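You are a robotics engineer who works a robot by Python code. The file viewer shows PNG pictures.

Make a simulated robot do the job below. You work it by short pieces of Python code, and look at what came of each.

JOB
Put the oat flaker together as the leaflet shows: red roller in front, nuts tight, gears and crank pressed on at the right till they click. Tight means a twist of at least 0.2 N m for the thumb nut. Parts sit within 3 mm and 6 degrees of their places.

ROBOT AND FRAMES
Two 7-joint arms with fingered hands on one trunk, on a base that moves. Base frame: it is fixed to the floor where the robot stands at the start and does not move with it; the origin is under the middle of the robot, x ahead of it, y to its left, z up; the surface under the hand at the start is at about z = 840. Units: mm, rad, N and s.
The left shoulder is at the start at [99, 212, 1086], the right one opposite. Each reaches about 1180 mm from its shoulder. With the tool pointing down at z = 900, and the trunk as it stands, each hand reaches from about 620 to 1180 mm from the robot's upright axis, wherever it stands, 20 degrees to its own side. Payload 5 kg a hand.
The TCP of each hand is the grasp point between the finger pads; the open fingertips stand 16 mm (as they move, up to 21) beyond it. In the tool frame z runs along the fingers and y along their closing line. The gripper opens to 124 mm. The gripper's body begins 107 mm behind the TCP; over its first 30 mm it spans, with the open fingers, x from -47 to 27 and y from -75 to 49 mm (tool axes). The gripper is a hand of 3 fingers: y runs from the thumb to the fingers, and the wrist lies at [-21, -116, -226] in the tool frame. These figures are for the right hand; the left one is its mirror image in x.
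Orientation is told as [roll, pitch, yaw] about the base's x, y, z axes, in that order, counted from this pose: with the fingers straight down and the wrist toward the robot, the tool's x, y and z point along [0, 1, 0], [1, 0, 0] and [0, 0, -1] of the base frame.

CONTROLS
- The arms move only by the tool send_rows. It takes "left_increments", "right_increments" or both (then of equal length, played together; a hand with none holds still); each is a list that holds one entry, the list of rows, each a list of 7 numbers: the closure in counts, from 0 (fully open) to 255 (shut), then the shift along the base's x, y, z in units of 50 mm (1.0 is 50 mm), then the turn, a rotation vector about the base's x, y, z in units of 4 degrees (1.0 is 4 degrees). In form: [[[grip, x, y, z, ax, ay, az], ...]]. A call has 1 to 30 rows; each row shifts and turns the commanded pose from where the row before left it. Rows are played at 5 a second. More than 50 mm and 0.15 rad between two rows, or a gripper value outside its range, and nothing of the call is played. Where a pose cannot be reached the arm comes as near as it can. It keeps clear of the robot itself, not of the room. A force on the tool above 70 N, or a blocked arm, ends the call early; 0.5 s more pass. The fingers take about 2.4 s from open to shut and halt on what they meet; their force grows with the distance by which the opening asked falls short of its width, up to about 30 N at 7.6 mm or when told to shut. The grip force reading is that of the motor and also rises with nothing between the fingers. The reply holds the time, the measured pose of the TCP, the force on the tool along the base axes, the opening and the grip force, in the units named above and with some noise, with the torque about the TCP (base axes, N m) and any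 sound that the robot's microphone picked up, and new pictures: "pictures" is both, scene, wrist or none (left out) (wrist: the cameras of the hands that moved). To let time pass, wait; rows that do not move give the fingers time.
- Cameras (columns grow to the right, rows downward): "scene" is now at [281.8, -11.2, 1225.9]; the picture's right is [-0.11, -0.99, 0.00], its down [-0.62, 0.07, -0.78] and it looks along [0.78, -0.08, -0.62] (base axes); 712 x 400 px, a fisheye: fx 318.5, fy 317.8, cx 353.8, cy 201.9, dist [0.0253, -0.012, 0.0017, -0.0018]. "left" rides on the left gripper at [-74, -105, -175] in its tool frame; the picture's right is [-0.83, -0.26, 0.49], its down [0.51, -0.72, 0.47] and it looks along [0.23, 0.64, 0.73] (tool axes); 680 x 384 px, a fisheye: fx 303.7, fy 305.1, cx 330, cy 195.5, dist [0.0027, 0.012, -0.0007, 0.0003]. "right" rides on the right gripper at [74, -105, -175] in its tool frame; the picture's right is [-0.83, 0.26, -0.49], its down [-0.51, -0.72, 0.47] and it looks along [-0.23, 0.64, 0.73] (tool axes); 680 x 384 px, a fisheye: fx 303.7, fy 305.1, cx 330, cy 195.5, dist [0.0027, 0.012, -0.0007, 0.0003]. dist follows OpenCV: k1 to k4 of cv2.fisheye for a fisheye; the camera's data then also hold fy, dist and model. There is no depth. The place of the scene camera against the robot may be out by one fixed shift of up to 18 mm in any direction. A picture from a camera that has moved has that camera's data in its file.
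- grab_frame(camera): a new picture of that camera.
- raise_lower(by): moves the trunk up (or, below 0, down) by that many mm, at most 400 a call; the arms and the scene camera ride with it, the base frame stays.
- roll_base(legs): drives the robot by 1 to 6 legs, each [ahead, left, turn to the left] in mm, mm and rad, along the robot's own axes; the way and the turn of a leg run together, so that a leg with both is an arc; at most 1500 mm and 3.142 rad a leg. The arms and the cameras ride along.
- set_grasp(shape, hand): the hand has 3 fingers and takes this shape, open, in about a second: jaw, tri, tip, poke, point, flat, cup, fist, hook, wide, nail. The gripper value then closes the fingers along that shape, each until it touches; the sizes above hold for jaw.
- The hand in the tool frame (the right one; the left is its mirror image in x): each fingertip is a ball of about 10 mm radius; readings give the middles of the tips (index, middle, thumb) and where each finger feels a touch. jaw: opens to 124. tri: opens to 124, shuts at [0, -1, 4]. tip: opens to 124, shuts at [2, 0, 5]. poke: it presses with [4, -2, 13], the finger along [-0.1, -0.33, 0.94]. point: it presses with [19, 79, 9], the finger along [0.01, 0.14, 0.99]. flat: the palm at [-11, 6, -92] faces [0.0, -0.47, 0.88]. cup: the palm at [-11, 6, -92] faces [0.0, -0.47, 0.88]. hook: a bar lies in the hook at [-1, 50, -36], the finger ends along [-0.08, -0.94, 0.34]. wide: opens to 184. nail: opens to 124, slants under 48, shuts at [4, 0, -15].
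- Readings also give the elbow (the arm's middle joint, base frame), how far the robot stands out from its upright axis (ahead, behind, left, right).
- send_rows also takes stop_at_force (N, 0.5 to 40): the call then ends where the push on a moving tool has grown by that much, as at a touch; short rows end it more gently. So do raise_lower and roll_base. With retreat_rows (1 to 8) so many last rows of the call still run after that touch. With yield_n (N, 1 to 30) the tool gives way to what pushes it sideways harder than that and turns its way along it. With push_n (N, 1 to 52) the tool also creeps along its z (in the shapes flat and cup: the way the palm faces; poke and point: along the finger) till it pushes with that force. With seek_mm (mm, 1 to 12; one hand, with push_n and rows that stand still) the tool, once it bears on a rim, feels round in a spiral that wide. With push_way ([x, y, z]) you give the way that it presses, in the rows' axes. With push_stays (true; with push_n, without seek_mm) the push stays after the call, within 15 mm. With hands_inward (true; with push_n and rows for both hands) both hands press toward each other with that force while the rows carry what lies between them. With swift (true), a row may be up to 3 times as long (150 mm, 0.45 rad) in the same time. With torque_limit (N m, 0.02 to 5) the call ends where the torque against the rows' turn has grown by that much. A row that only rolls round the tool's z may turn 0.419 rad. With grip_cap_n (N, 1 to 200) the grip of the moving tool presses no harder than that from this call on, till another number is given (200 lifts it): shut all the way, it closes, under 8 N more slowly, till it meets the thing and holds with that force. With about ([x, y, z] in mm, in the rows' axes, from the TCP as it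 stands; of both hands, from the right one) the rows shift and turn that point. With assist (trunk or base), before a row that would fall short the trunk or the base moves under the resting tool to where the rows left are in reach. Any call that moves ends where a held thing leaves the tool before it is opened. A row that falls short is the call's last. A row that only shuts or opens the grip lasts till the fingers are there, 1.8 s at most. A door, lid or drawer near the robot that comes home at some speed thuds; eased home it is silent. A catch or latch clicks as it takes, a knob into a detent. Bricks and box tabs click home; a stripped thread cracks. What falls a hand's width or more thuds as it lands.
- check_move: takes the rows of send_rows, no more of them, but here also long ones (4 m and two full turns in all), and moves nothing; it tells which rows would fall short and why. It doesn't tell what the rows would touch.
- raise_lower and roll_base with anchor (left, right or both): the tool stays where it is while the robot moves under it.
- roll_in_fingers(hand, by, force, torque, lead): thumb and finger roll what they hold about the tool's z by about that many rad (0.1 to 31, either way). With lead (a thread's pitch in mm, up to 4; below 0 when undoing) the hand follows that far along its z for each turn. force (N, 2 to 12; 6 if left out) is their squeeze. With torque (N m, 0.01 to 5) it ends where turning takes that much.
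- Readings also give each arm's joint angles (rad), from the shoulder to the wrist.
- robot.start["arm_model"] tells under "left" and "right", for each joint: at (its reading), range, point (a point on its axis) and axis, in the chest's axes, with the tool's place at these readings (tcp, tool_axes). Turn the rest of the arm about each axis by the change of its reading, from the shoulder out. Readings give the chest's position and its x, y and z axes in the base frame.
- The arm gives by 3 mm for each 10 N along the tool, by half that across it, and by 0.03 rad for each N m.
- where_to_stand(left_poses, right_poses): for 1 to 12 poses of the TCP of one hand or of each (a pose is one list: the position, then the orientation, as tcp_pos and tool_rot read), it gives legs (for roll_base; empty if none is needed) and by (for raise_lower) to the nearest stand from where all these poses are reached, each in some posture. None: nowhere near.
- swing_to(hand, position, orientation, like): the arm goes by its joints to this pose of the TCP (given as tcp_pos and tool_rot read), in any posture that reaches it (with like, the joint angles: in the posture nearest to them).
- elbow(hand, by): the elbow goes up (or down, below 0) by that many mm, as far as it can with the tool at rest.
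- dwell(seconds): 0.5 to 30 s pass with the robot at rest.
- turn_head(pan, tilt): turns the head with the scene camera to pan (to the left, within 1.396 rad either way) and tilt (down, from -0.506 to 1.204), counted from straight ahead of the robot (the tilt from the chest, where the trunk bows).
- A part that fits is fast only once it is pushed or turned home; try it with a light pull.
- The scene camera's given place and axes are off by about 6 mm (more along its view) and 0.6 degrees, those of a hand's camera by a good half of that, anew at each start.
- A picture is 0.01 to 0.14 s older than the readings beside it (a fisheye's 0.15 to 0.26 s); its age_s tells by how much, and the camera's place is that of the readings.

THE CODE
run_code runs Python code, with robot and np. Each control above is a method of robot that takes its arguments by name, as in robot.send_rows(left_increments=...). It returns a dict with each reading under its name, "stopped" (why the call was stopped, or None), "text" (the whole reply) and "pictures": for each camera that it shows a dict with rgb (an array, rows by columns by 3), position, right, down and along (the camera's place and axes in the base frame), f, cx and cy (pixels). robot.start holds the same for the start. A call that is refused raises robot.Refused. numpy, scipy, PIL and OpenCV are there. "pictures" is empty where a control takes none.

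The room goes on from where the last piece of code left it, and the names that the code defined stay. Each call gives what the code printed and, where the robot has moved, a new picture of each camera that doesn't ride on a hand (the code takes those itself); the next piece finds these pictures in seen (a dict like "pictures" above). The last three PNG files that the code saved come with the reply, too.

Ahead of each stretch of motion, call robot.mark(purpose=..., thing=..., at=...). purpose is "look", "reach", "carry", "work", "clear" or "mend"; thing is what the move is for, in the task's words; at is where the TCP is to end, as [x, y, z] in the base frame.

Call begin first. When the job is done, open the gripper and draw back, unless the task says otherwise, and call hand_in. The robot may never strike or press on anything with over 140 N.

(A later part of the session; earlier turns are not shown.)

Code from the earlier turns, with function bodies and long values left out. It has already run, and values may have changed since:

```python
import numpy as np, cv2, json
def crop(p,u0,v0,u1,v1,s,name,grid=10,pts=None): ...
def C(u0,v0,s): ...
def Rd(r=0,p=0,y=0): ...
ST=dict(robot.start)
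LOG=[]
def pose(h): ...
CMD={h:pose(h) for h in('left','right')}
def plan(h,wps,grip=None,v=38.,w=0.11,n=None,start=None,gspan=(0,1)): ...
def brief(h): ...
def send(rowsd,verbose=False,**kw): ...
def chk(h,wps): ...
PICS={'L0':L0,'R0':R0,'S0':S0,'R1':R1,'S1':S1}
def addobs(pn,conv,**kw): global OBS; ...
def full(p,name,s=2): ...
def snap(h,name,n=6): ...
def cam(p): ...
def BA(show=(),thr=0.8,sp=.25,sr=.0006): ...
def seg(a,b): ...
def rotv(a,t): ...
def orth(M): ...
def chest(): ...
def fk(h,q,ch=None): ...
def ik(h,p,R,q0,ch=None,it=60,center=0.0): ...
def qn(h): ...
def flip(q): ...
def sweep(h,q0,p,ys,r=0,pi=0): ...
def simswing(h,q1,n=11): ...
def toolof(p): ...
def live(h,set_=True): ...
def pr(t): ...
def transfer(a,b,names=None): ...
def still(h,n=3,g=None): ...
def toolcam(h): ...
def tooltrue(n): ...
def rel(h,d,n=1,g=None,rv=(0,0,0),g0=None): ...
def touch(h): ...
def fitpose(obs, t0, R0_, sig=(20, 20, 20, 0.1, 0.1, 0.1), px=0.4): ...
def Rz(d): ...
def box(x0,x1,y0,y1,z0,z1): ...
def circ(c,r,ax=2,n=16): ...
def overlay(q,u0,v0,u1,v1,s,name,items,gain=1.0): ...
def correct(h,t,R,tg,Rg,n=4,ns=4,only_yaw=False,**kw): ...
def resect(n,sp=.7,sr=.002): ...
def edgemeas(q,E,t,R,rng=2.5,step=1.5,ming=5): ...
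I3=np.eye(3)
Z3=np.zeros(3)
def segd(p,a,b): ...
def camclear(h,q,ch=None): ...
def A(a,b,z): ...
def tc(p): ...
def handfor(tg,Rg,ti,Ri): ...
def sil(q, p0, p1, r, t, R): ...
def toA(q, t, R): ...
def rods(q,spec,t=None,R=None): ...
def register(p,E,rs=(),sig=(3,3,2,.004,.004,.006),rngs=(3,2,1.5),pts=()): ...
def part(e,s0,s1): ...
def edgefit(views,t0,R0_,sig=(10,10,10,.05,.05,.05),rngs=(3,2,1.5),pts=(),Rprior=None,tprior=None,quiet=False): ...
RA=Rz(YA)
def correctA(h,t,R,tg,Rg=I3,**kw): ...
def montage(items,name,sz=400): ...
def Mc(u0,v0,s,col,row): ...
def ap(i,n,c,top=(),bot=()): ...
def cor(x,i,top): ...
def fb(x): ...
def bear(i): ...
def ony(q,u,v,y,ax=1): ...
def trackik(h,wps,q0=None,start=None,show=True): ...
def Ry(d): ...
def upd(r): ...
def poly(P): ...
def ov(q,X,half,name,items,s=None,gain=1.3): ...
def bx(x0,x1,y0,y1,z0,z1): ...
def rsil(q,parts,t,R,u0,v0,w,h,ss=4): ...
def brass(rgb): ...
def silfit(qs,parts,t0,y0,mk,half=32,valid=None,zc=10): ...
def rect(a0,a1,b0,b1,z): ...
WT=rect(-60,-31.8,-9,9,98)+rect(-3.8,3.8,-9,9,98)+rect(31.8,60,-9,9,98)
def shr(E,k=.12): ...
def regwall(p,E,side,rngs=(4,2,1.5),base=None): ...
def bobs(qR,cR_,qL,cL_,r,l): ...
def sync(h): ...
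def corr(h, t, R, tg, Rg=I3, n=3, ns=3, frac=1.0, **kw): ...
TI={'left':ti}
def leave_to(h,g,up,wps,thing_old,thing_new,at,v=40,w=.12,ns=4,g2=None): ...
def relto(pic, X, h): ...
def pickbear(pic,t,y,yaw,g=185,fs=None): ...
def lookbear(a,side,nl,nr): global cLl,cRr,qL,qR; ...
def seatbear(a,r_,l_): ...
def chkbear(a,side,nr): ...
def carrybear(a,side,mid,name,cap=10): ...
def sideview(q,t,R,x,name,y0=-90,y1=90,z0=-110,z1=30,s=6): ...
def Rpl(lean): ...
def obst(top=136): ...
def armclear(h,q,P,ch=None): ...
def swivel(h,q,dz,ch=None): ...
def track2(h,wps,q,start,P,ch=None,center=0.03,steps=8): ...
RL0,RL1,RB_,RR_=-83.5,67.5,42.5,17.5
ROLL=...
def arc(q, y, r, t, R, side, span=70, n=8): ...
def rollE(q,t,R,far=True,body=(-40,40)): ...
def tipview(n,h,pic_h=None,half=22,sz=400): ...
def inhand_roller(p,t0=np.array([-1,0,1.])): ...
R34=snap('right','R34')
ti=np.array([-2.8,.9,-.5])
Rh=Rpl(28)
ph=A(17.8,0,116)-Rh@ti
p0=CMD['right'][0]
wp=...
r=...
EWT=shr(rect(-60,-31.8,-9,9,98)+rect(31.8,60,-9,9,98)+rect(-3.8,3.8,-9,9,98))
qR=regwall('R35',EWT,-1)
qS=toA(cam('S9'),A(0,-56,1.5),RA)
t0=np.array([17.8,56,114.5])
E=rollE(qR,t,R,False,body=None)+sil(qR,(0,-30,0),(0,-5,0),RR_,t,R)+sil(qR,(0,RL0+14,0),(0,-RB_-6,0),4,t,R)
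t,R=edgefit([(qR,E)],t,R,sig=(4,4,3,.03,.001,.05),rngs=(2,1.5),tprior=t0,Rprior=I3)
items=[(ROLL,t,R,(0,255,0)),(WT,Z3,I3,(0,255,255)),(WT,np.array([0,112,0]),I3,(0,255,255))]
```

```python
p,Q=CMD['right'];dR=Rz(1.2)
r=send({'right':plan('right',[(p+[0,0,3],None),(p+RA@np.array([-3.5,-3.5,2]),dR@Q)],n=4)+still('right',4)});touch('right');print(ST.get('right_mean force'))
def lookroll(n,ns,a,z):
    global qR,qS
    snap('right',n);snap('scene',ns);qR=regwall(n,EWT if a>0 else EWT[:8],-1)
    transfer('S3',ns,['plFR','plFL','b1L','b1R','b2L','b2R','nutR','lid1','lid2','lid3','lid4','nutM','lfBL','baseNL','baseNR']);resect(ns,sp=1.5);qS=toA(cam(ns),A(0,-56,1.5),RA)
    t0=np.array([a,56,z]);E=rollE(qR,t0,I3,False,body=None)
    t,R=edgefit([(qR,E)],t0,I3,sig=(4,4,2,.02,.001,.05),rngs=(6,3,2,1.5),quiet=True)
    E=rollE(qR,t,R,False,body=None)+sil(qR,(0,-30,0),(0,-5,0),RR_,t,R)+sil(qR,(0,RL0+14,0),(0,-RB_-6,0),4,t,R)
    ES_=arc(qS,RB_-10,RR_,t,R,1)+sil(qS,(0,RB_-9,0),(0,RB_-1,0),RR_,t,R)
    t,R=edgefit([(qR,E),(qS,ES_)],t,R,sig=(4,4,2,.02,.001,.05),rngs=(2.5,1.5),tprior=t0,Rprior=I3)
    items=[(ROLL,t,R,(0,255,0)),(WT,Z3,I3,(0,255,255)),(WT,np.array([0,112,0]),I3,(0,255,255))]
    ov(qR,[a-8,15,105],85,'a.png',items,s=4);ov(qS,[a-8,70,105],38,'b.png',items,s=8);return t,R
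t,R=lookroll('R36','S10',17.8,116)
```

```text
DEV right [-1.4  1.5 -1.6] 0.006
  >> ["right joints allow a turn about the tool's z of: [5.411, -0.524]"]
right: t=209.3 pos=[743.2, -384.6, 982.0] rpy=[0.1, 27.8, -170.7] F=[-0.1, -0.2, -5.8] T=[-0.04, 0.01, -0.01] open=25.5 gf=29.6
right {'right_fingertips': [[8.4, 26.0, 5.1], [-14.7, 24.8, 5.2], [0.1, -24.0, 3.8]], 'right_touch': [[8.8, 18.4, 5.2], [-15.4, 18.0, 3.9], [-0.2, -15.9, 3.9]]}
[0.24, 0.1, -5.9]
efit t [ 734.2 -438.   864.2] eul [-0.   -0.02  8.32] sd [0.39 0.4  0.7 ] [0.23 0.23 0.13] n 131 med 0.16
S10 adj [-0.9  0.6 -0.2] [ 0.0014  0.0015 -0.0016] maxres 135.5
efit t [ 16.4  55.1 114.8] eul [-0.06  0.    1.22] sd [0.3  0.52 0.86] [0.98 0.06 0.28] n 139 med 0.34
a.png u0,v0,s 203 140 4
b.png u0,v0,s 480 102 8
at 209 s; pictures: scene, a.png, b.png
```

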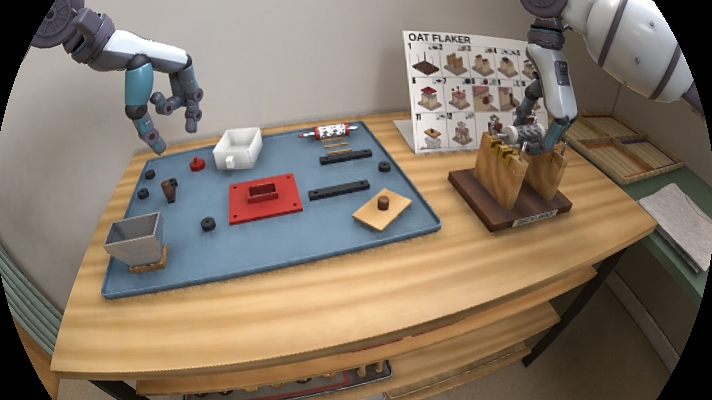

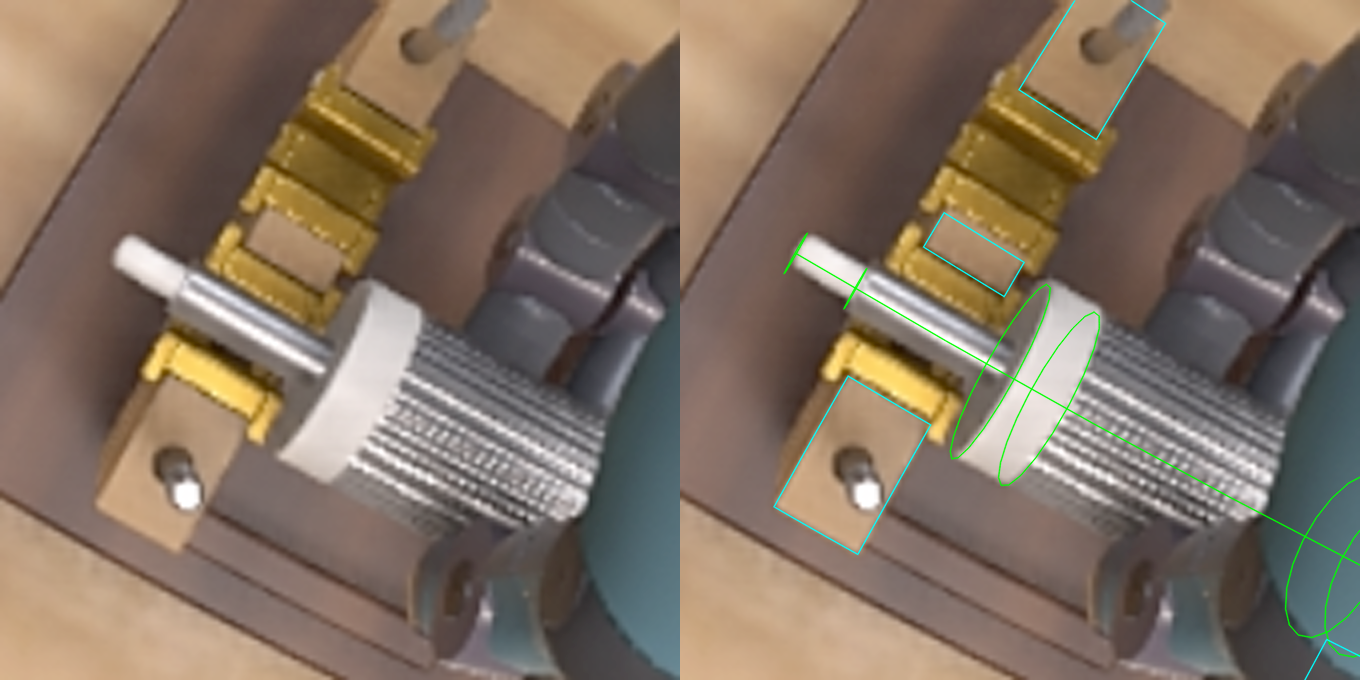

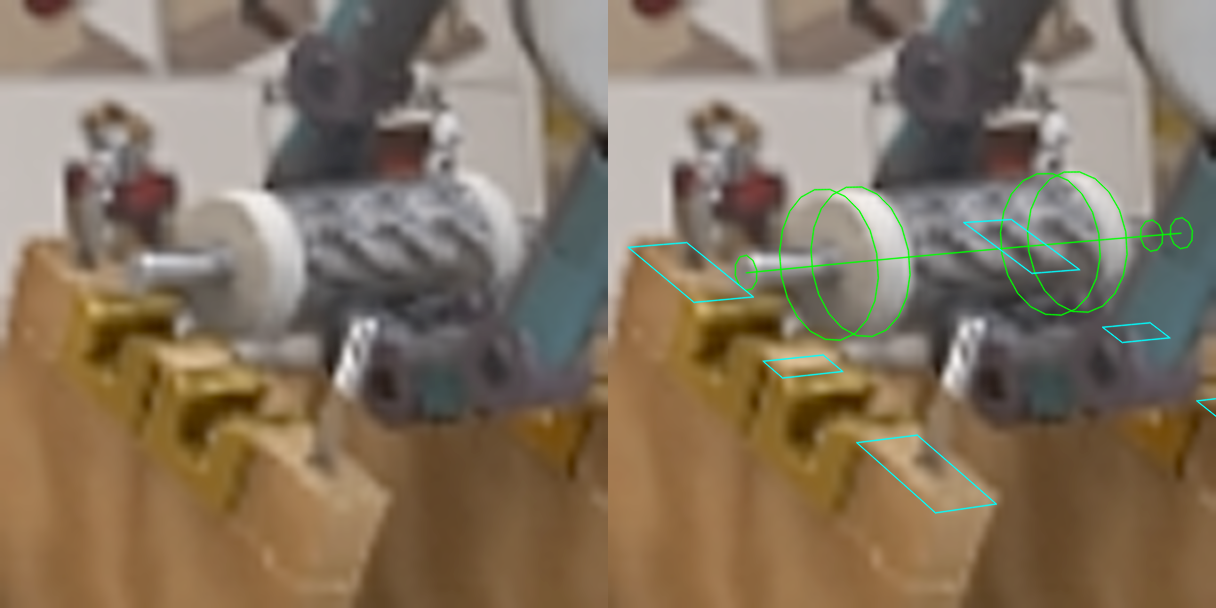

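```python
p,Q=CMD['right'];z0=ST['right_tcp_pos'][2]
rows=plan('right',[(p+RA@np.array([1.3,.5,-1]),Rz(-1.0)@Q)],n=2)+rel('right',[0,0,-30],10)
r=send({'right':rows},stop_at_force=4.5);print('went',z0-ST['right_tcp_pos'][2]);touch('right')
r=upd(robot.dwell(seconds=.5));print(ST['right_mean force'],ST['right_wrist_torque'])
t,R=lookroll('R37','S11',17.8,114.8-(z0-ST['right_tcp_pos'][2]))
```

```text
>> ["right joints allow a turn about the tool's z of: [5.411, -0.524]", "stopped in row 12 (right hand): the force on the tool changed by as much as was asked; the commanded pose now lies on the row's line, as far along as the tool got"]
STOPPED stopped in row 12 (right hand): the force on the tool changed by as much as was asked; the commanded pose now lies on the row's line, as far along as the tool got
right: t=212.1 pos=[745.4, -383.6, 960.8] rpy=[0.1, 27.7, -171.3] F=[-0.2, 0.2, -4.6] T=[-0.03, 0.0, -0.01] open=25.5 gf=30.0
went 21.200000000000045
right {'right_fingertips': [[8.4, 26.0, 5.1], [-14.7, 24.8, 5.2], [0.1, -24.0, 3.8]], 'right_touch': [[9.7, 18.2, 4.8], [-14.8, 17.3, 3.8], [0.0, -16.6, 4.2]]}
[-0.54, -0.54, -4.73] [-0.02, 0.02, -0.02]
efit t [ 735.5 -437.2  865.5] eul [-0.   -0.05  8.18] sd [0.38 0.4  0.58] [0.23 0.22 0.11] n 141 med 0.12
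S11 adj [-1.   0.7 -0.3] [ 0.0014  0.0016 -0.0012] maxres 135.9
efit t [17.6 55.2 92.3] eul [-0.01  0.    1.55] sd [0.33 0.5  0.94] [1.   0.06 0.34] n 109 med 0.24
a.png u0,v0,s 210 137 4
b.png u0,v0,s 481 100 8
at 213 s; pictures: scene, a.png, b.png
```

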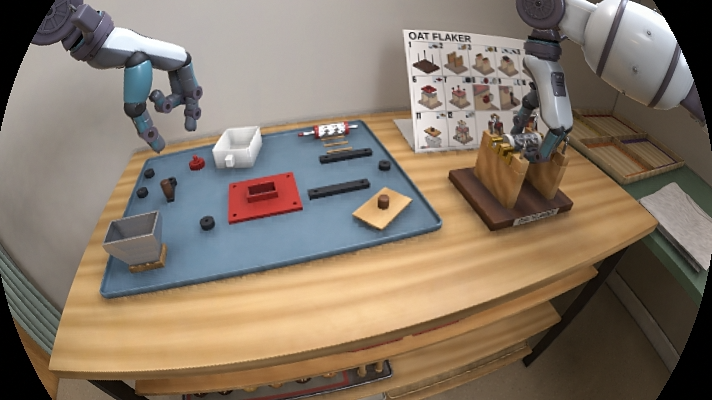

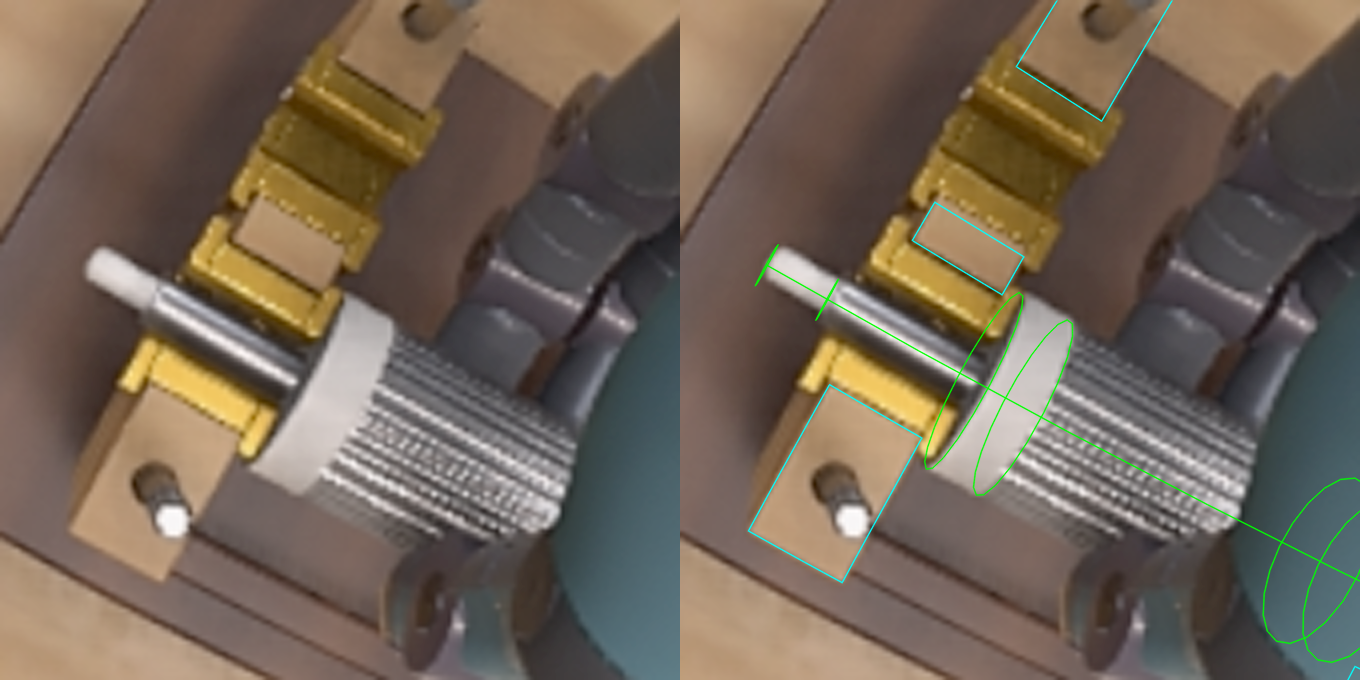

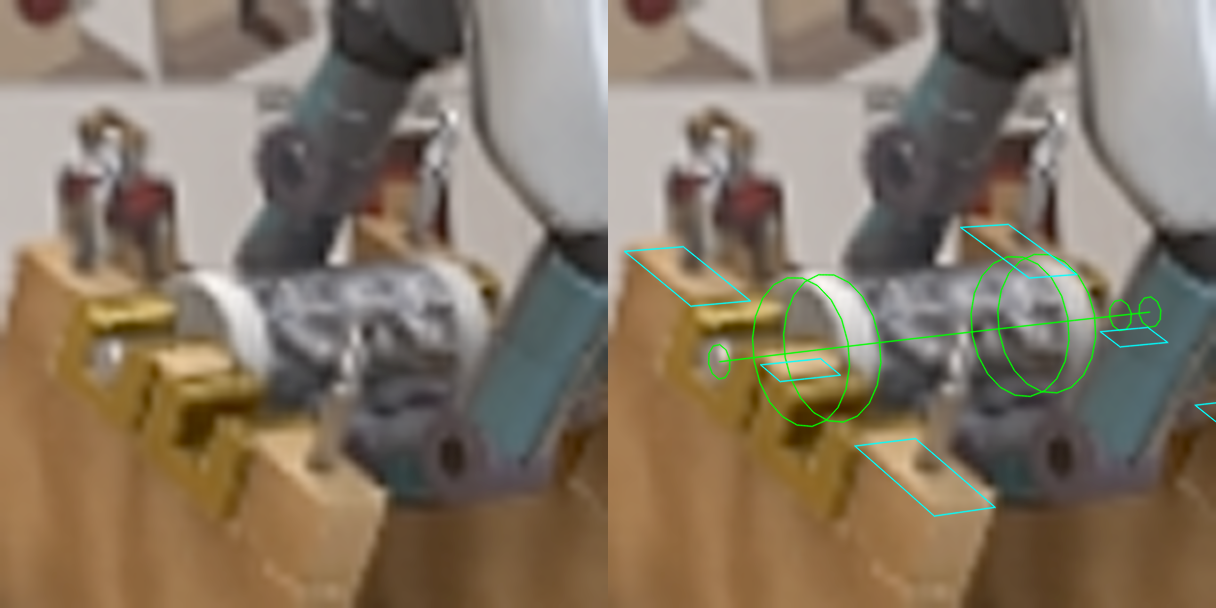

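```python
r=send({'right':rel('right',[0,0,-3.5],3)+still('right',3)});print(ST['right_mean force'])
if ST['right_mean force'][2]>-2.5:
    robot.mark(purpose='clear',thing='white roller',at=(CMD['right'][0]+[-30,-5,80]).round().tolist())
    r=send({'right':still('right',1,165)+still('right',2,165)});touch('right');print(ST['right_mean force'])
    t,R=lookroll('R38','S12',17.8,90)
```

```text
DEV right [-0.8 -1.1  2.1] 0.005
  >> ["right joints allow a turn about the tool's z of: [2.618, -0.524]"]
right: t=213.9 pos=[744.6, -384.7, 959.4] rpy=[0.2, 28.0, -171.3] F=[2.9, -0.3, 2.2] T=[0.0, 0.02, -0.06] open=25.5 gf=29.9
[2.11, -0.21, 2.04]
DEV right [-0.7 -1.2  2.4] 0.005
  >> ["right joints allow a turn about the tool's z of: [5.411, -0.524]"]
right: t=216.9 pos=[744.7, -384.8, 959.7] rpy=[0.2, 27.9, -171.2] F=[0.7, -0.3, 0.1] T=[0.03, 0.05, -0.01] open=43.6 gf=0.0
right {'right_fingertips': [[8.3, 32.1, 5.2], [-15.4, 31.9, 4.8], [0.1, -33.1, 4.1]]}
[-0.03, 0.11, -0.51]
efit t [ 734.9 -437.9  866.6] eul [-0.01  0.01  8.22] sd [0.38 0.4  0.51] [0.23 0.22 0.13] n 160 med 0.21
S12 adj [-0.8  0.6 -0.3] [ 0.0012  0.0015 -0.0013] maxres 135.7
efit t [17.8 55.5 90.3] eul [ 0.21 -0.    1.5 ] sd [0.31 0.49 0.96] [0.98 0.06 0.31] n 121 med 0.22
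a.png u0,v0,s 210 137 4
b.png u0,v0,s 481 100 8
at 217 s; pictures: scene, a.png, b.png
```

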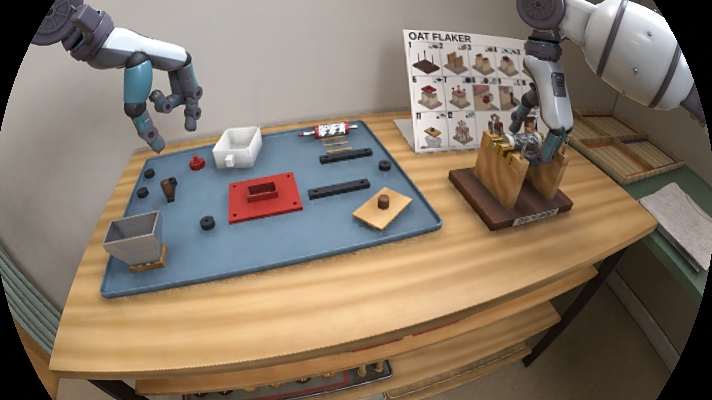

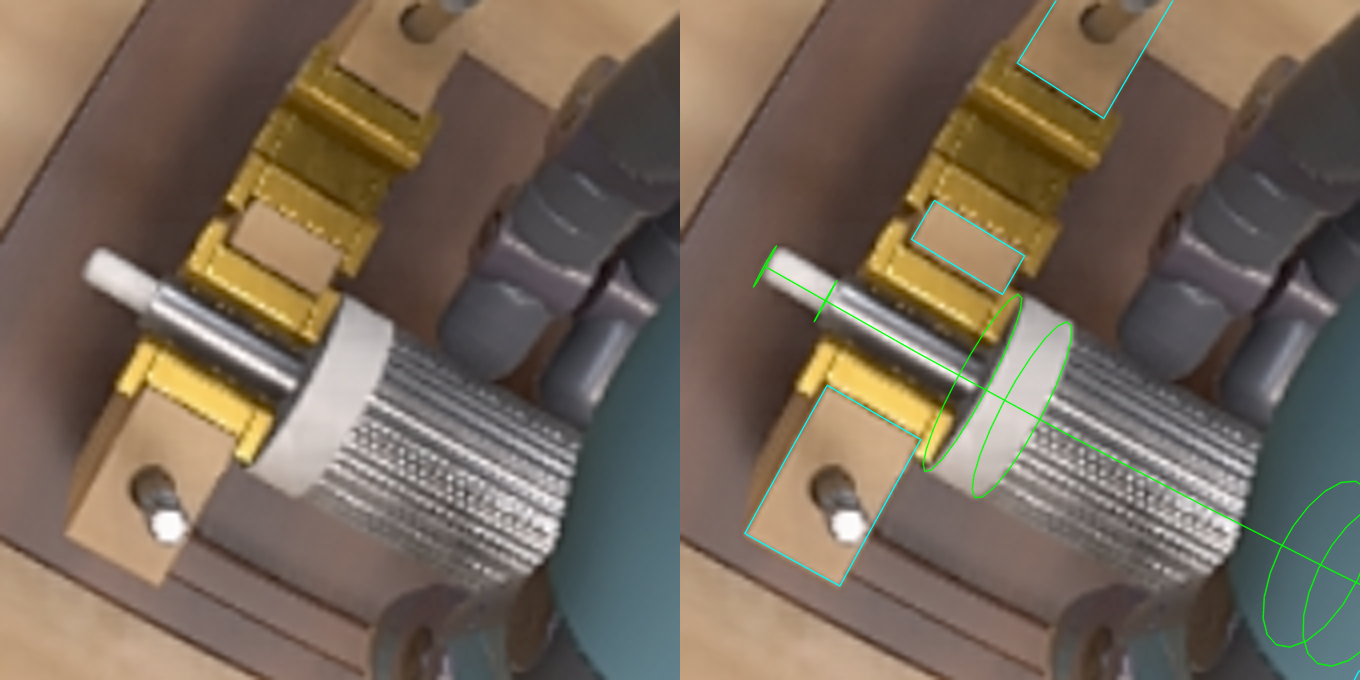

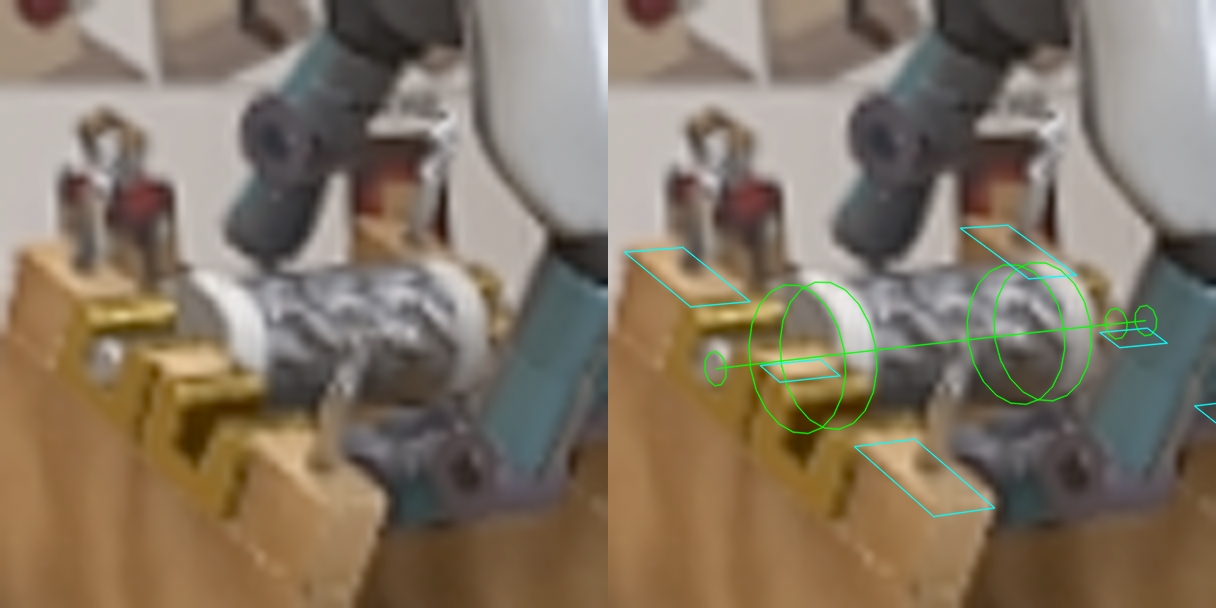

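```python
for L in LOG[-22:]:
    print(L['t'],np.round(L['right_tcp_pos'],1),np.degrees(L['right_tool_rot']).round(1),L['right_force'],L['right_opening'],L['right_finger_force'],L.get('right_touch'),np.round(L['right_joint angles'],2),L['right_elbow'])
print(RL0,RB_,RR_)
snap('scene','S13');full(PICS['S13'],'a.png')
full(PICS['R30'],'b.png')
```

```text
172.7 [ 705.1 -589.6 1002.3] [ 1.9 -5.7  5.9] [0.1, 0.6, 1.0] 47.5 0.1 None [ 1.93  1.54 -1.01  1.75  1.56 -1.11  0.13] [150.2, -689.9, 1089.5]
178.3 [938.5 -40.6 946.1] [ 0.  -5.2 10.9] [-0.5, -0.1, -0.3] 41.6 0.1 None [ 2.07  0.5  -1.2   1.49  0.92 -1.32  0.75] [530.8, -407.7, 1036.2]
179.4 [938.2 -40.6 946.2] [ 0.  -5.2 10.9] [-0.2, 0.1, -0.2] 41.6 0.0 None [ 2.22  0.53 -1.45  1.49  1.05 -1.18  0.84] [529.7, -422.8, 1099.2]
179.9 [938.4 -40.6 946.2] [ 0.  -5.2 10.9] [-1.5, 0.3, -0.2] 41.6 0.1 None [ 2.22  0.53 -1.45  1.49  1.05 -1.18  0.84] [529.6, -424.6, 1096.9]
183.7 [943.  -41.8 872.5] [ 0.1 -4.8 10.8] [0.1, 0.0, 0.6] 41.6 0.1 None [ 2.15  0.53 -1.48  1.48  0.98 -1.12  0.87] [526.9, -421.8, 1065.8]
185.2 [942.5 -41.9 871.5] [ 0.1 -4.9 10.7] [0.7, -0.2, -0.3] 29.1 30.3 [[8.2, 17.6, 6.0], [-15.4, 17.0, 6.0], [0.2, -17.4, 4.9]] [ 2.14  0.54 -1.48  1.49  0.98 -1.12  0.87] [527.3, -425.5, 1064.0]
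186.5 [941.  -42.1 896.4] [ 0.1 -4.8 10.7] [0.6, 0.7, 0.4] 4.6 0.0 None [ 2.17  0.54 -1.46  1.49  1.   -1.14  0.86] [528.6, -424.9, 1073.8]
187.0 [940.8 -42.1 896.4] [ 0.1 -4.8 10.8] [-0.6, 0.1, -0.3] 0.0 30.6 None [ 2.17  0.54 -1.46  1.49  1.   -1.14  0.86] [528.6, -424.9, 1073.8]
188.2 [940.7 -42.  896.4] [ 0.1 -4.8 10.8] [-0.2, -0.3, 0.2] 37.4 0.1 None [ 2.17  0.54 -1.46  1.49  1.   -1.14  0.86] [528.6, -424.9, 1073.8]
190.5 [942.1 -38.7 868. ] [-0.3 -4.6 11. ] [-4.0, 1.0, 4.2] 37.8 0.0 [None, [-15.7, 51.8, 0.2], None] [ 2.14  0.53 -1.48  1.48  0.98 -1.11  0.87] [529.1, -424.2, 1062.7]
192.0 [942.6 -39.9 867.4] [-0.3 -4.5 10.9] [-0.7, 0.2, 2.9] 32.8 0.1 [None, [-16.1, 50.6, -0.5], None] [ 2.14  0.53 -1.48  1.48  0.98 -1.12  0.87] [530.4, -424.5, 1060.9]
193.5 [941.1 -38.6 866.3] [-0.2 -8.1 11.1] [2.0, -0.9, 4.3] 31.7 0.1 [[7.8, 18.0, 3.6], [-16.2, 18.1, 3.4], [4.2, -30.7, 15.9]] [ 2.13  0.56 -1.48  1.53  0.9  -1.08  0.92] [524.0, -433.3, 1052.3]
194.4 [939.5 -40.1 865.4] [-0.2 -8.1 11.1] [2.3, 0.8, 2.5] 31.8 17.8 [[8.4, 19.1, 4.3], [-14.4, 19.3, 3.9], [1.0, -17.5, 5.0]] [ 2.12  0.56 -1.48  1.54  0.9  -1.08  0.92] [524.0, -432.0, 1057.4]
197.2 [939.3 -40.1 895.1] [-0.2 -8.2 11. ] [0.4, 0.3, -5.4] 29.7 18.5 [[9.0, 17.8, 4.6], [-14.8, 18.5, 4.1], [0.0, -16.4, 4.3]] [ 2.16  0.56 -1.47  1.54  0.93 -1.11  0.91] [523.1, -432.0, 1070.1]
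198.8 [940.3 -40.6 902. ] [-0.2 -8.2 11. ] [-0.1, 0.1, -5.7] 26.2 29.8 [[8.7, 17.7, 3.6], [-16.7, 18.3, 4.3], [-0.3, -17.5, 4.4]] [ 2.17  0.56 -1.46  1.54  0.94 -1.12  0.9 ] [523.0, -434.6, 1071.1]
203.3 [ 826.  -203.  1056.4] [ -1.1   5.8 108.9] [0.1, 0.1, -6.0] 25.5 29.6 [[9.3, 18.0, 3.8], [-14.8, 17.3, 3.6], [-0.4, -17.9, 4.4]] [ 2.26  0.62 -1.18  1.18  1.99 -1.8  -1.19] [506.1, -465.4, 1122.9]
207.6 [ 746.4 -379.8  981.9] [  -0.3   28.  -171.9] [-0.4, -0.8, -1.7] 25.7 30.0 [[8.9, 18.0, 4.9], [-15.2, 17.7, 4.0], [0.6, -16.7, 3.9]] [ 2.48  1.01 -1.63  1.66  1.82 -1.86 -2.61] [373.9, -598.8, 1163.7]
209.3 [ 743.2 -384.6  982. ] [ 1.000e-01  2.780e+01 -1.707e+02] [-0.1, -0.2, -5.8] 25.5 29.6 [[8.8, 18.4, 5.2], [-15.4, 18.0, 3.9], [-0.2, -15.9, 3.9]] [ 2.48  1.02 -1.63  1.67  1.81 -1.87 -2.63] [369.0, -600.5, 1161.2]
212.1 [ 745.4 -383.6  960.8] [ 1.000e-01  2.770e+01 -1.713e+02] [-0.2, 0.2, -4.6] 25.5 30.0 [[9.7, 18.2, 4.8], [-14.8, 17.3, 3.8], [0.0, -16.6, 4.2]] [ 2.47  1.02 -1.66  1.68  1.8  -1.84 -2.62] [368.8, -599.9, 1151.0]
212.6 [ 745.5 -383.7  960.8] [ 1.000e-01  2.770e+01 -1.713e+02] [-1.3, 0.1, -5.8] 25.5 30.2 [[8.6, 18.7, 4.7], [-14.9, 18.3, 3.6], [-0.1, -15.7, 4.4]] [ 2.47  1.02 -1.66  1.68  1.8  -1.84 -2.62] [368.8, -599.9, 1151.0]
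213.9 [ 744.6 -384.7  959.4] [   0.2   28.  -171.3] [2.9, -0.3, 2.2] 25.5 29.9 [[9.0, 18.4, 4.6], [-15.3, 18.5, 4.7], [-0.1, -16.9, 3.6]] [ 2.47  1.02 -1.66  1.68  1.8  -1.83 -2.62] [370.9, -603.2, 1150.5]
216.9 [ 744.7 -384.8  959.7] [   0.2   27.9 -171.2] [0.7, -0.3, 0.1] 43.6 0.0 None [ 2.47  1.02 -1.66  1.68  1.8  -1.84 -2.62] [370.9, -603.2, 1150.5]
-83.5 42.5 17.5
at 217 s; pictures: a.png, b.png
```

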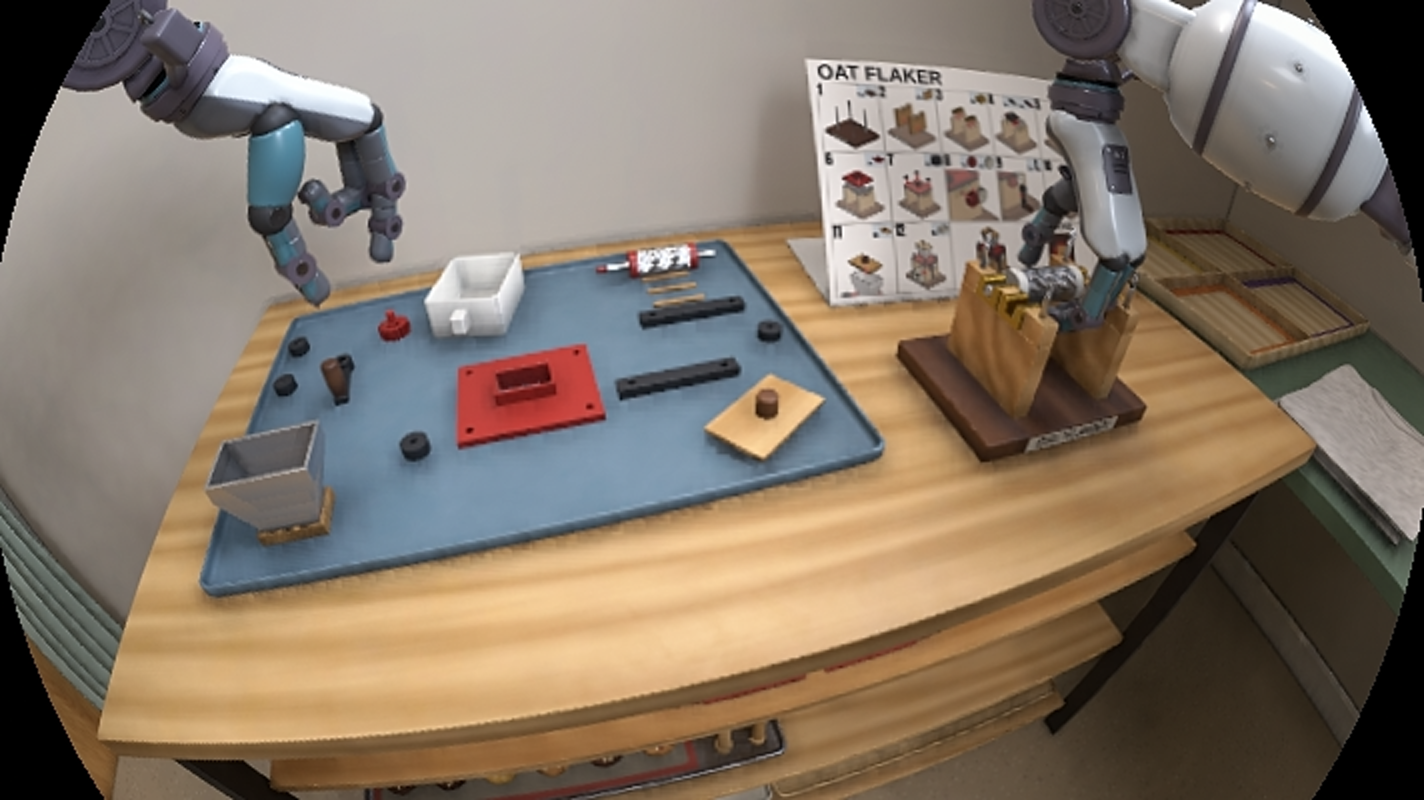

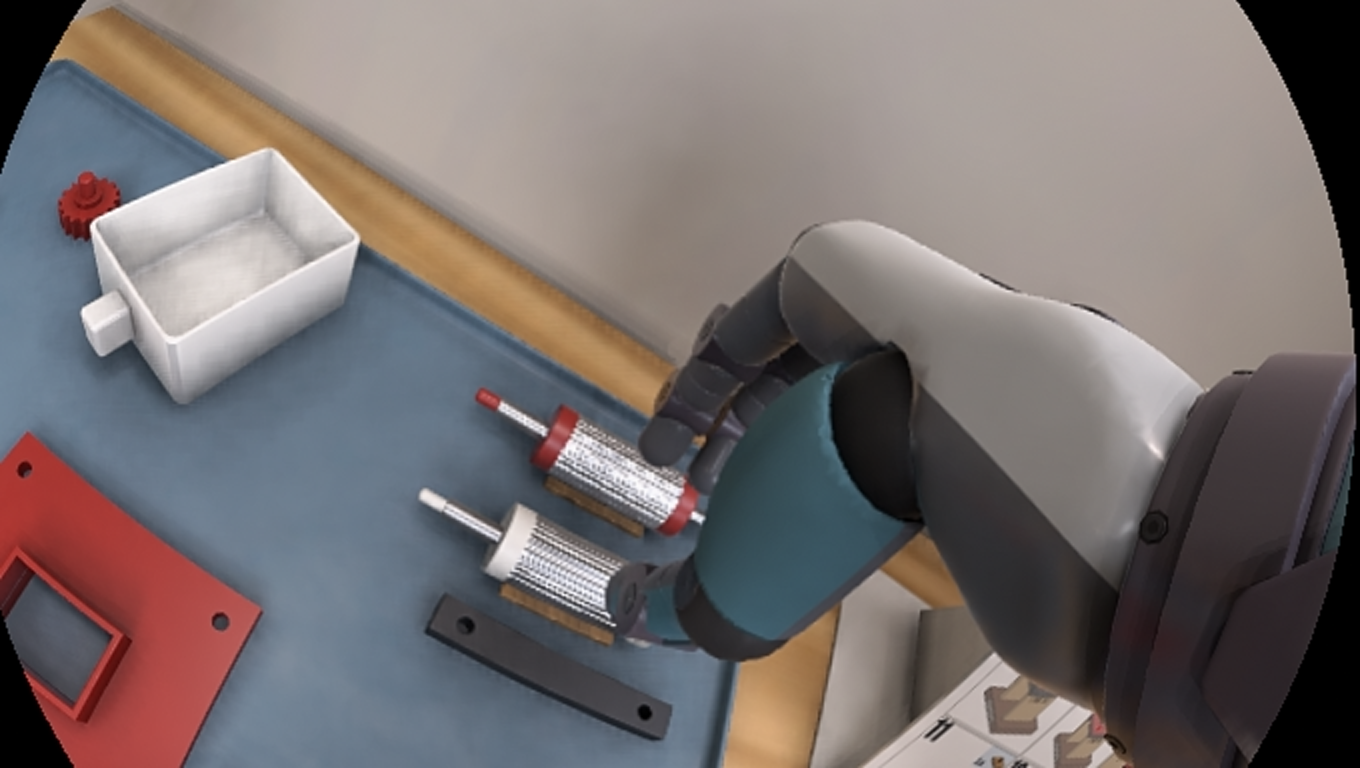

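```python
h='right';CMD[h]=sync(h);p,R=CMD[h]
wps=[(p-R[:,2]*50,R),([735,-372,1055],Rz(-8)@Rpl(22)),([810,-240,1068],Rd(0,8,125)),([900,-110,1030],Rd(0,0,65)),([993,-32,945],Rd(0,-8,11.1))]
q=track2(h,wps+[([1004,-28.5,865],None)],qn(h),CMD[h],obst())
chk(h,wps+[([1004,-28.5,865],None)])
print(robot.start['arm_model']['right'] if False else [j['range'] for j in robot.start['arm_model']['right']['joints']] if 'joints' in robot.start['arm_model']['right'] else robot.start['arm_model']['right'].keys())
for L in(45,55,60):
    ph,Rh=handfor(A(-17.8,0,91),Rpl(L),np.array([-2.8,.9,-.5]),I3)
    track2(h,[(ph+[0,0,40],Rh),(ph,Rh)],qn(h),CMD[h],obst())
    chk(h,[(ph+[0,0,40],Rh),(ph,Rh),(ph-Rh[:,2]*60,Rh)])
```

```text
[ 722. -388. 1004.] [   0.   28. -171.] [ 2.54  1.05 -1.65  1.71  1.85 -1.9  -2.6 ] err 0.0 cam 102 el [ 355. -608. 1168.] clear 48 256
[ 735. -372. 1055.] [   0.   22. -180.] [ 2.62  0.93 -1.7   1.55  1.98 -1.99 -2.47] err 0.0 cam 95 el [ 389. -574. 1206.] clear 87 294
[ 810. -240. 1068.] [  0.   8. 125.] [ 2.55  0.65 -1.68  1.15  2.3  -1.8  -1.57] err 0.0 cam 34 el [ 480. -473. 1213.] clear 132 209
[ 900. -110. 1030.] [ 0.  0. 65.] [ 2.45  0.61 -1.61  1.24  2.04 -1.16 -0.53] err 0.0 cam 96 el [ 500. -456. 1181.] clear 155 139
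[993. -32. 945.] [ 0. -8. 11.] [ 2.44  0.45 -1.81  1.33  1.23 -0.91  0.88] err 0.0 cam 108 el [ 535. -388. 1179.] clear 120 124
[1004.  -28.  865.] [ 0. -8. 11.] [ 2.28  0.44 -1.73  1.3   1.09 -0.89  0.89] err 0.0 cam 108 el [ 547. -383. 1112.] clear 54 128
every row is in reach
right fingertips at the last pose, as now bent (base frame): [[1034.0, -14.0, 861.0], [1039.0, -38.0, 861.0], [972.0, -35.0, 853.0]]
dict_keys(['at', 'range', 'point', 'axis', 'slides', 'tcp', 'tool_axes', 'A', 'P', 'T', 'rg'])
[ 712. -387.  997.] [   0.   45. -172.] [ 2.47  1.21 -1.55  1.94  1.68 -1.67 -2.55] err 0.0 cam 103 el [ 295. -646. 1136.] clear 46 259
[ 712. -387.  957.] [   0.   45. -172.] [ 2.37  1.23 -1.52  1.97  1.63 -1.63 -2.54] err 0.0 cam 104 el [ 292. -649. 1117.] clear 39 298
every row is in reach
right fingertips at the last pose, as now bent (base frame): [[653.0, -405.0, 970.0], [649.0, -382.0, 970.0], [696.0, -390.0, 1017.0]]
[ 712. -387.  997.] [   0.   55. -172.] [ 2.43  1.29 -1.51  2.05  1.57 -1.53 -2.52] err 0.0 cam 105 el [ 262. -661. 1122.] clear 44 261
[ 712. -387.  957.] [   0.   55. -172.] [ 2.32  1.31 -1.47  2.07  1.51 -1.48 -2.52] err 0.0 cam 105 el [ 258. -664. 1104.] clear 40 306
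every row is in reach
right fingertips at the last pose, as now bent (base frame): [[651.0, -405.0, 959.0], [647.0, -382.0, 959.0], [685.0, -392.0, 1013.0]]
[ 712. -387.  997.] [   0.   60. -172.] [ 2.41  1.33 -1.51  2.1   1.51 -1.45 -2.51] err 0.0 cam 105 el [ 244. -668. 1115.] clear 44 262
[ 712. -387.  957.] [   0.   60. -172.] [ 2.29  1.35 -1.47  2.12  1.45 -1.4  -2.5 ] err 0.0 cam 106 el [ 240. -670. 1099.] clear 42 307
every row is in reach
right fingertips at the last pose, as now bent (base frame): [[651.0, -406.0, 954.0], [647.0, -382.0, 954.0], [680.0, -392.0, 1011.0]]
at 217 s; pictures: scene
```

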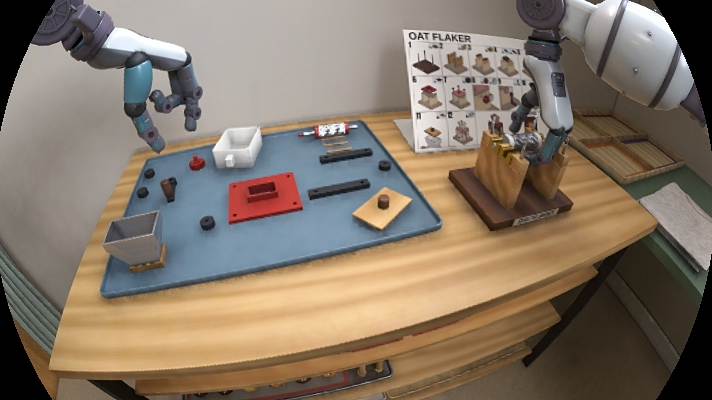

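```python
robot.mark(purpose='reach',thing='red roller',at=[1004,-28,865])
wps=[(p-R[:,2]*50,R),([735,-372,1055],Rz(-8)@Rpl(22)),([810,-240,1068],Rd(0,8,125)),([900,-110,1030],Rd(0,0,65)),([995,-31,935],Rd(0,-5,11.1))]
rows=plan(h,wps,v=36,w=.125,grip=174,gspan=(.5,.9))
print(len(rows))
r=send({h:rows+still(h,4,174)},stop_at_force=None) if False else send({h:rows+still(h,4,174)})
print(qn(h),ST['right_elbow'],armclear(h,qn(h),obst()))
track2(h,[([1004,-28.5,865],None)],qn(h),CMD[h],obst())
p=snap('right','R39');full(p,'a.png')
```

```text
29
DEV right [-0.2 -1.4 -5. ] 0.009
  >> ["right joints allow a turn about the tool's z of: [4.189, -0.873]"]
DEV right [-0.1 -1.6 -3.8] 0.004
  >> ["right joints allow a turn about the tool's z of: [1.745, -1.396]"]
right: t=224.0 pos=[994.9, -32.6, 931.2] rpy=[0.0, -4.8, 11.1] F=[0.2, -0.2, 0.1] T=[0.01, 0.04, -0.02] open=39.2 gf=0.1
[ 2.587  0.365 -2.1    1.279  1.487 -0.761  0.86 ] [533.2, -356.5, 1234.3] 160.46458178630112
[1004.  -28.  865.] [-0. -5. 11.] [ 2.39  0.4  -1.9   1.25  1.27 -0.83  0.87] err 0.0 cam 108 el [ 549. -365. 1154.] clear 86 129
at 224 s; pictures: scene, a.png
```

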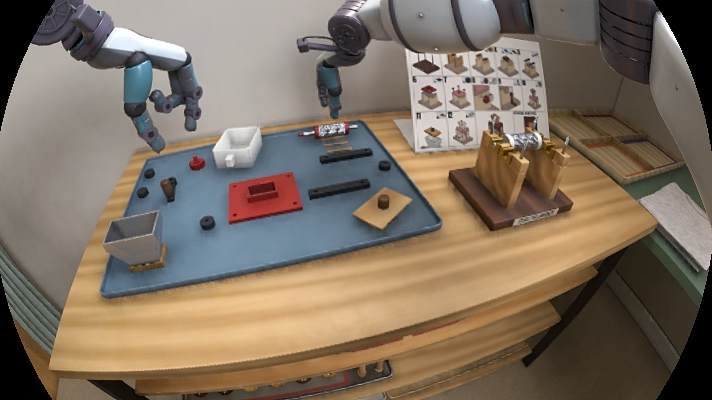

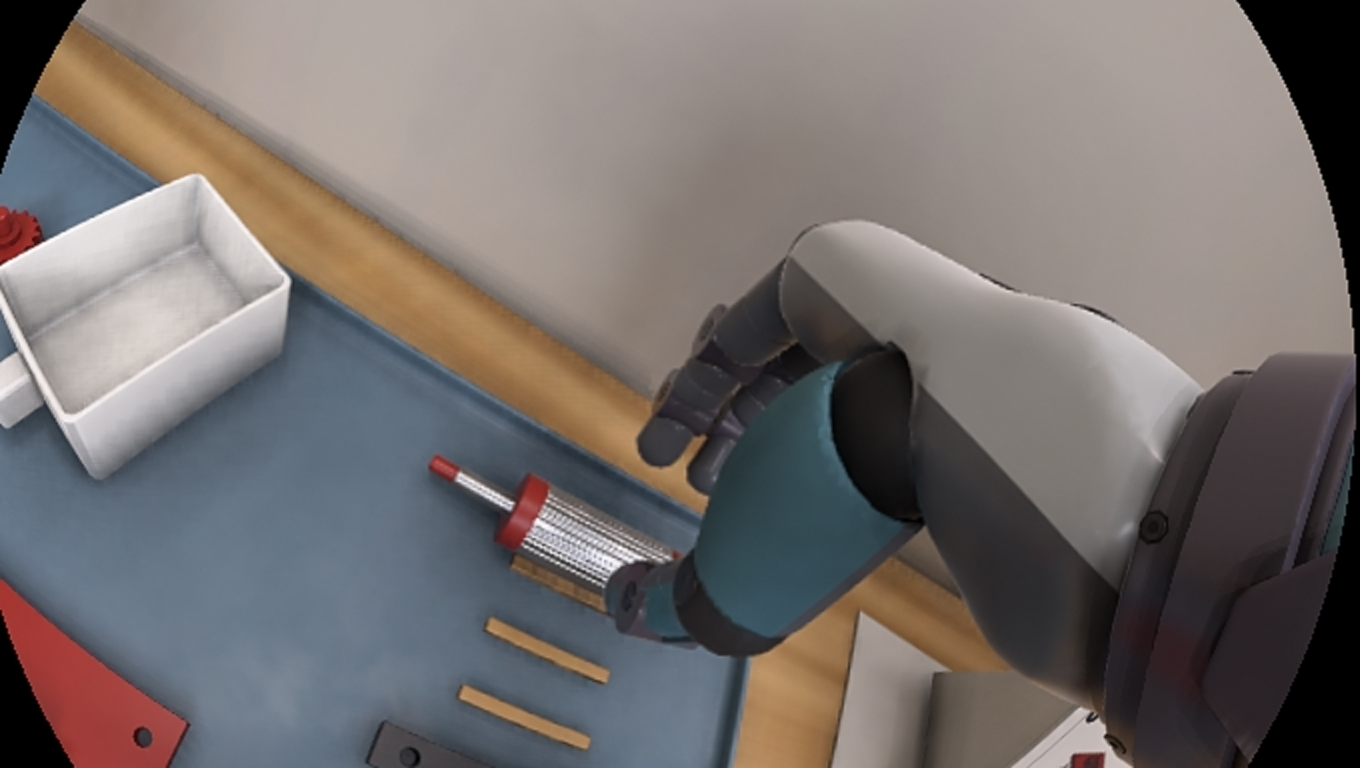

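```python
q=cam('R39');tt,Rt=toolof(PICS['R39']);print(tt,pose(h)[0],CMD[h][0])
t0=np.array([1006,-29,866.5]);R0_=Rz(191.1)
E=rollE(q,t0,R0_,False,body=None)
t,R=edgefit([(q,E)],t0,R0_,sig=(5,5,.3,.003,.003,.03),rngs=(6,3,2,1.5))
E=rollE(q,t,R,False,body=None)+sil(q,(0,-30,0),(0,10,0),RR_,t,R)+sil(q,(0,RL0+14,0),(0,-RB_-6,0),4,t,R)
t,R=edgefit([(q,E)],t,R,sig=(5,5,.3,.003,.003,.03),rngs=(2,1.5),tprior=t0,Rprior=R0_)
ov(q,t+[-5,25,0],75,'a.png',[(ROLL,t,R,(0,255,0))],s=4)
print(t-tt, relto(PICS['R39'],t,h))
# the white one, as it was seen in R30, against the pose at which it was then held well
q=cam('R30');t1,R1=edgefit([(q,rollE(q,np.array([942,-41,866.5]),R0_,False,body=None))],np.array([942,-41,866.5]),R0_,sig=(5,5,.3,.003,.003,.03),rngs=(6,3,2,1.5))
print(t1,toolof(PICS['R30'])[0],PICS['R30']['st']['right_tcp_pos'])
```

```text
[994.49785597 -32.58498847 932.14539288] [994.9 -32.6 931.2] [995. -31. 935.]
efit t [1005.9  -30.1  866.5] eul [   0.    -0.  -168.9] sd [1.   0.33 0.3 ] [0.17 0.17 0.82] n 51 med 0.26
efit t [1005.9  -30.   866.5] eul [   0.     -0.   -168.85] sd [0.26 0.23 0.3 ] [0.17 0.17 0.3 ] n 107 med 0.24
a.png u0,v0,s 196 187 4
[ 11.39207449   2.54122798 -65.60115026] [1006.39207449  -28.45877202  869.39884974]
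efit t [943.2 -41.9 866.5] eul [ 1.0000e-02  0.0000e+00 -1.6694e+02] sd [0.75 0.35 0.3 ] [0.17 0.17 0.72] n 42 med 0.23
[943.1932247  -41.88502546 866.49055011] [939.41327041 -40.43831254 943.6629808 ] [938.4, -40.6, 946.2]
at 224 s; pictures: a.png
```

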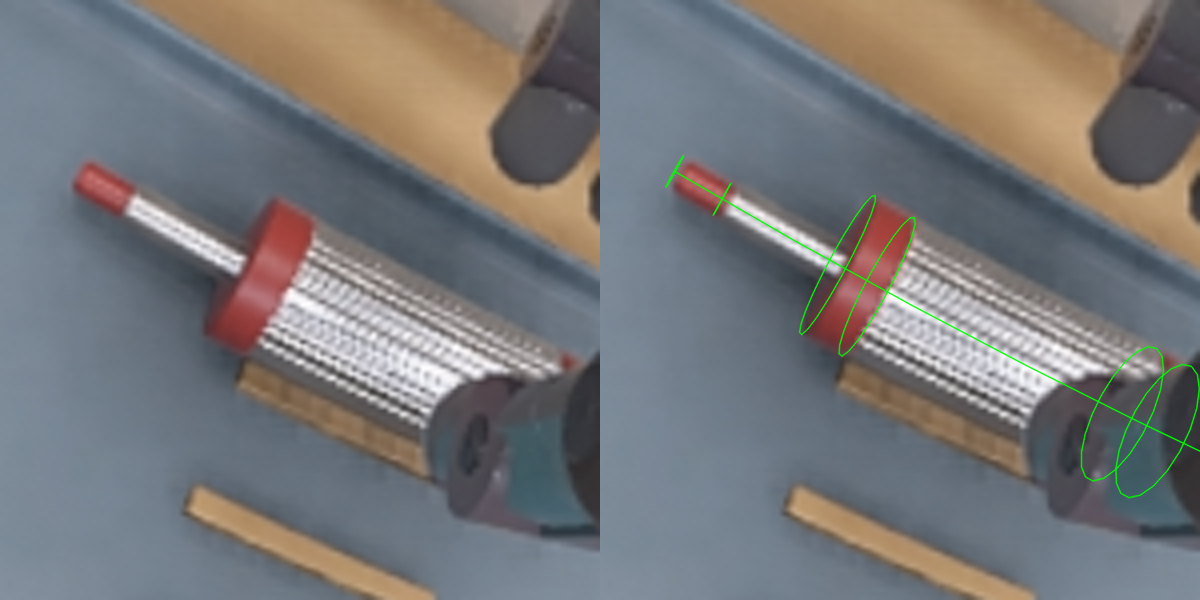

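```python
CMD[h]=(sync(h)[0],CMD[h][1]);print(CMD[h][0])
robot.mark(purpose='reach',thing='red roller',at=[1004,-28,865])
r=send({h:plan(h,[([1003.5,-27.8,895],None),([1004.3,-27.7,880],None)],v=22,grip=166)})
r=send({h:plan(h,[([1004.5,-27.7,865.3],None)],v=6)+still(h,2)},stop_at_force=4)
touch(h)
p=snap('right','R40');t,R=inhand_roller(p)
```

```text
[994.69892799 -32.59249424 931.67269644]
  >> ["right joints allow a turn about the tool's z of: [1.745, -1.396]"]
right: t=225.4 pos=[1003.6, -27.3, 878.1] rpy=[-0.1, -4.9, 11.1] F=[-0.3, 0.4, 1.0] T=[-0.01, 0.01, -0.02] open=41.3 gf=0.0
  >> ["right joints allow a turn about the tool's z of: [1.745, -1.396]"]
right: t=227.0 pos=[1005.4, -27.9, 866.0] rpy=[0.0, -4.9, 10.9] F=[0.7, -0.2, 0.3] T=[0.03, -0.04, -0.01] open=41.3 gf=0.1
right {'right_fingertips': [[9.3, 31.3, 5.0], [-14.9, 31.2, 4.9], [-0.7, -32.2, 4.1]]}
efit t [-2.5  2.4  1.1] eul [ 0.12  0.   89.55] sd [0.83 1.3  1.87] [0.06 1.76 1.09] n 66 med 0.18
efit t [-2.9  2.9  1.5] eul [-0.54 -0.   89.69] sd [0.72 0.69 1.27] [0.06 1.67 1.02] n 96 med 0.2
axis in tool [-0.9999  0.0054 -0.0093]
a.png u0,v0,s 230 166 4
at 227 s; pictures: scene, a.png
```

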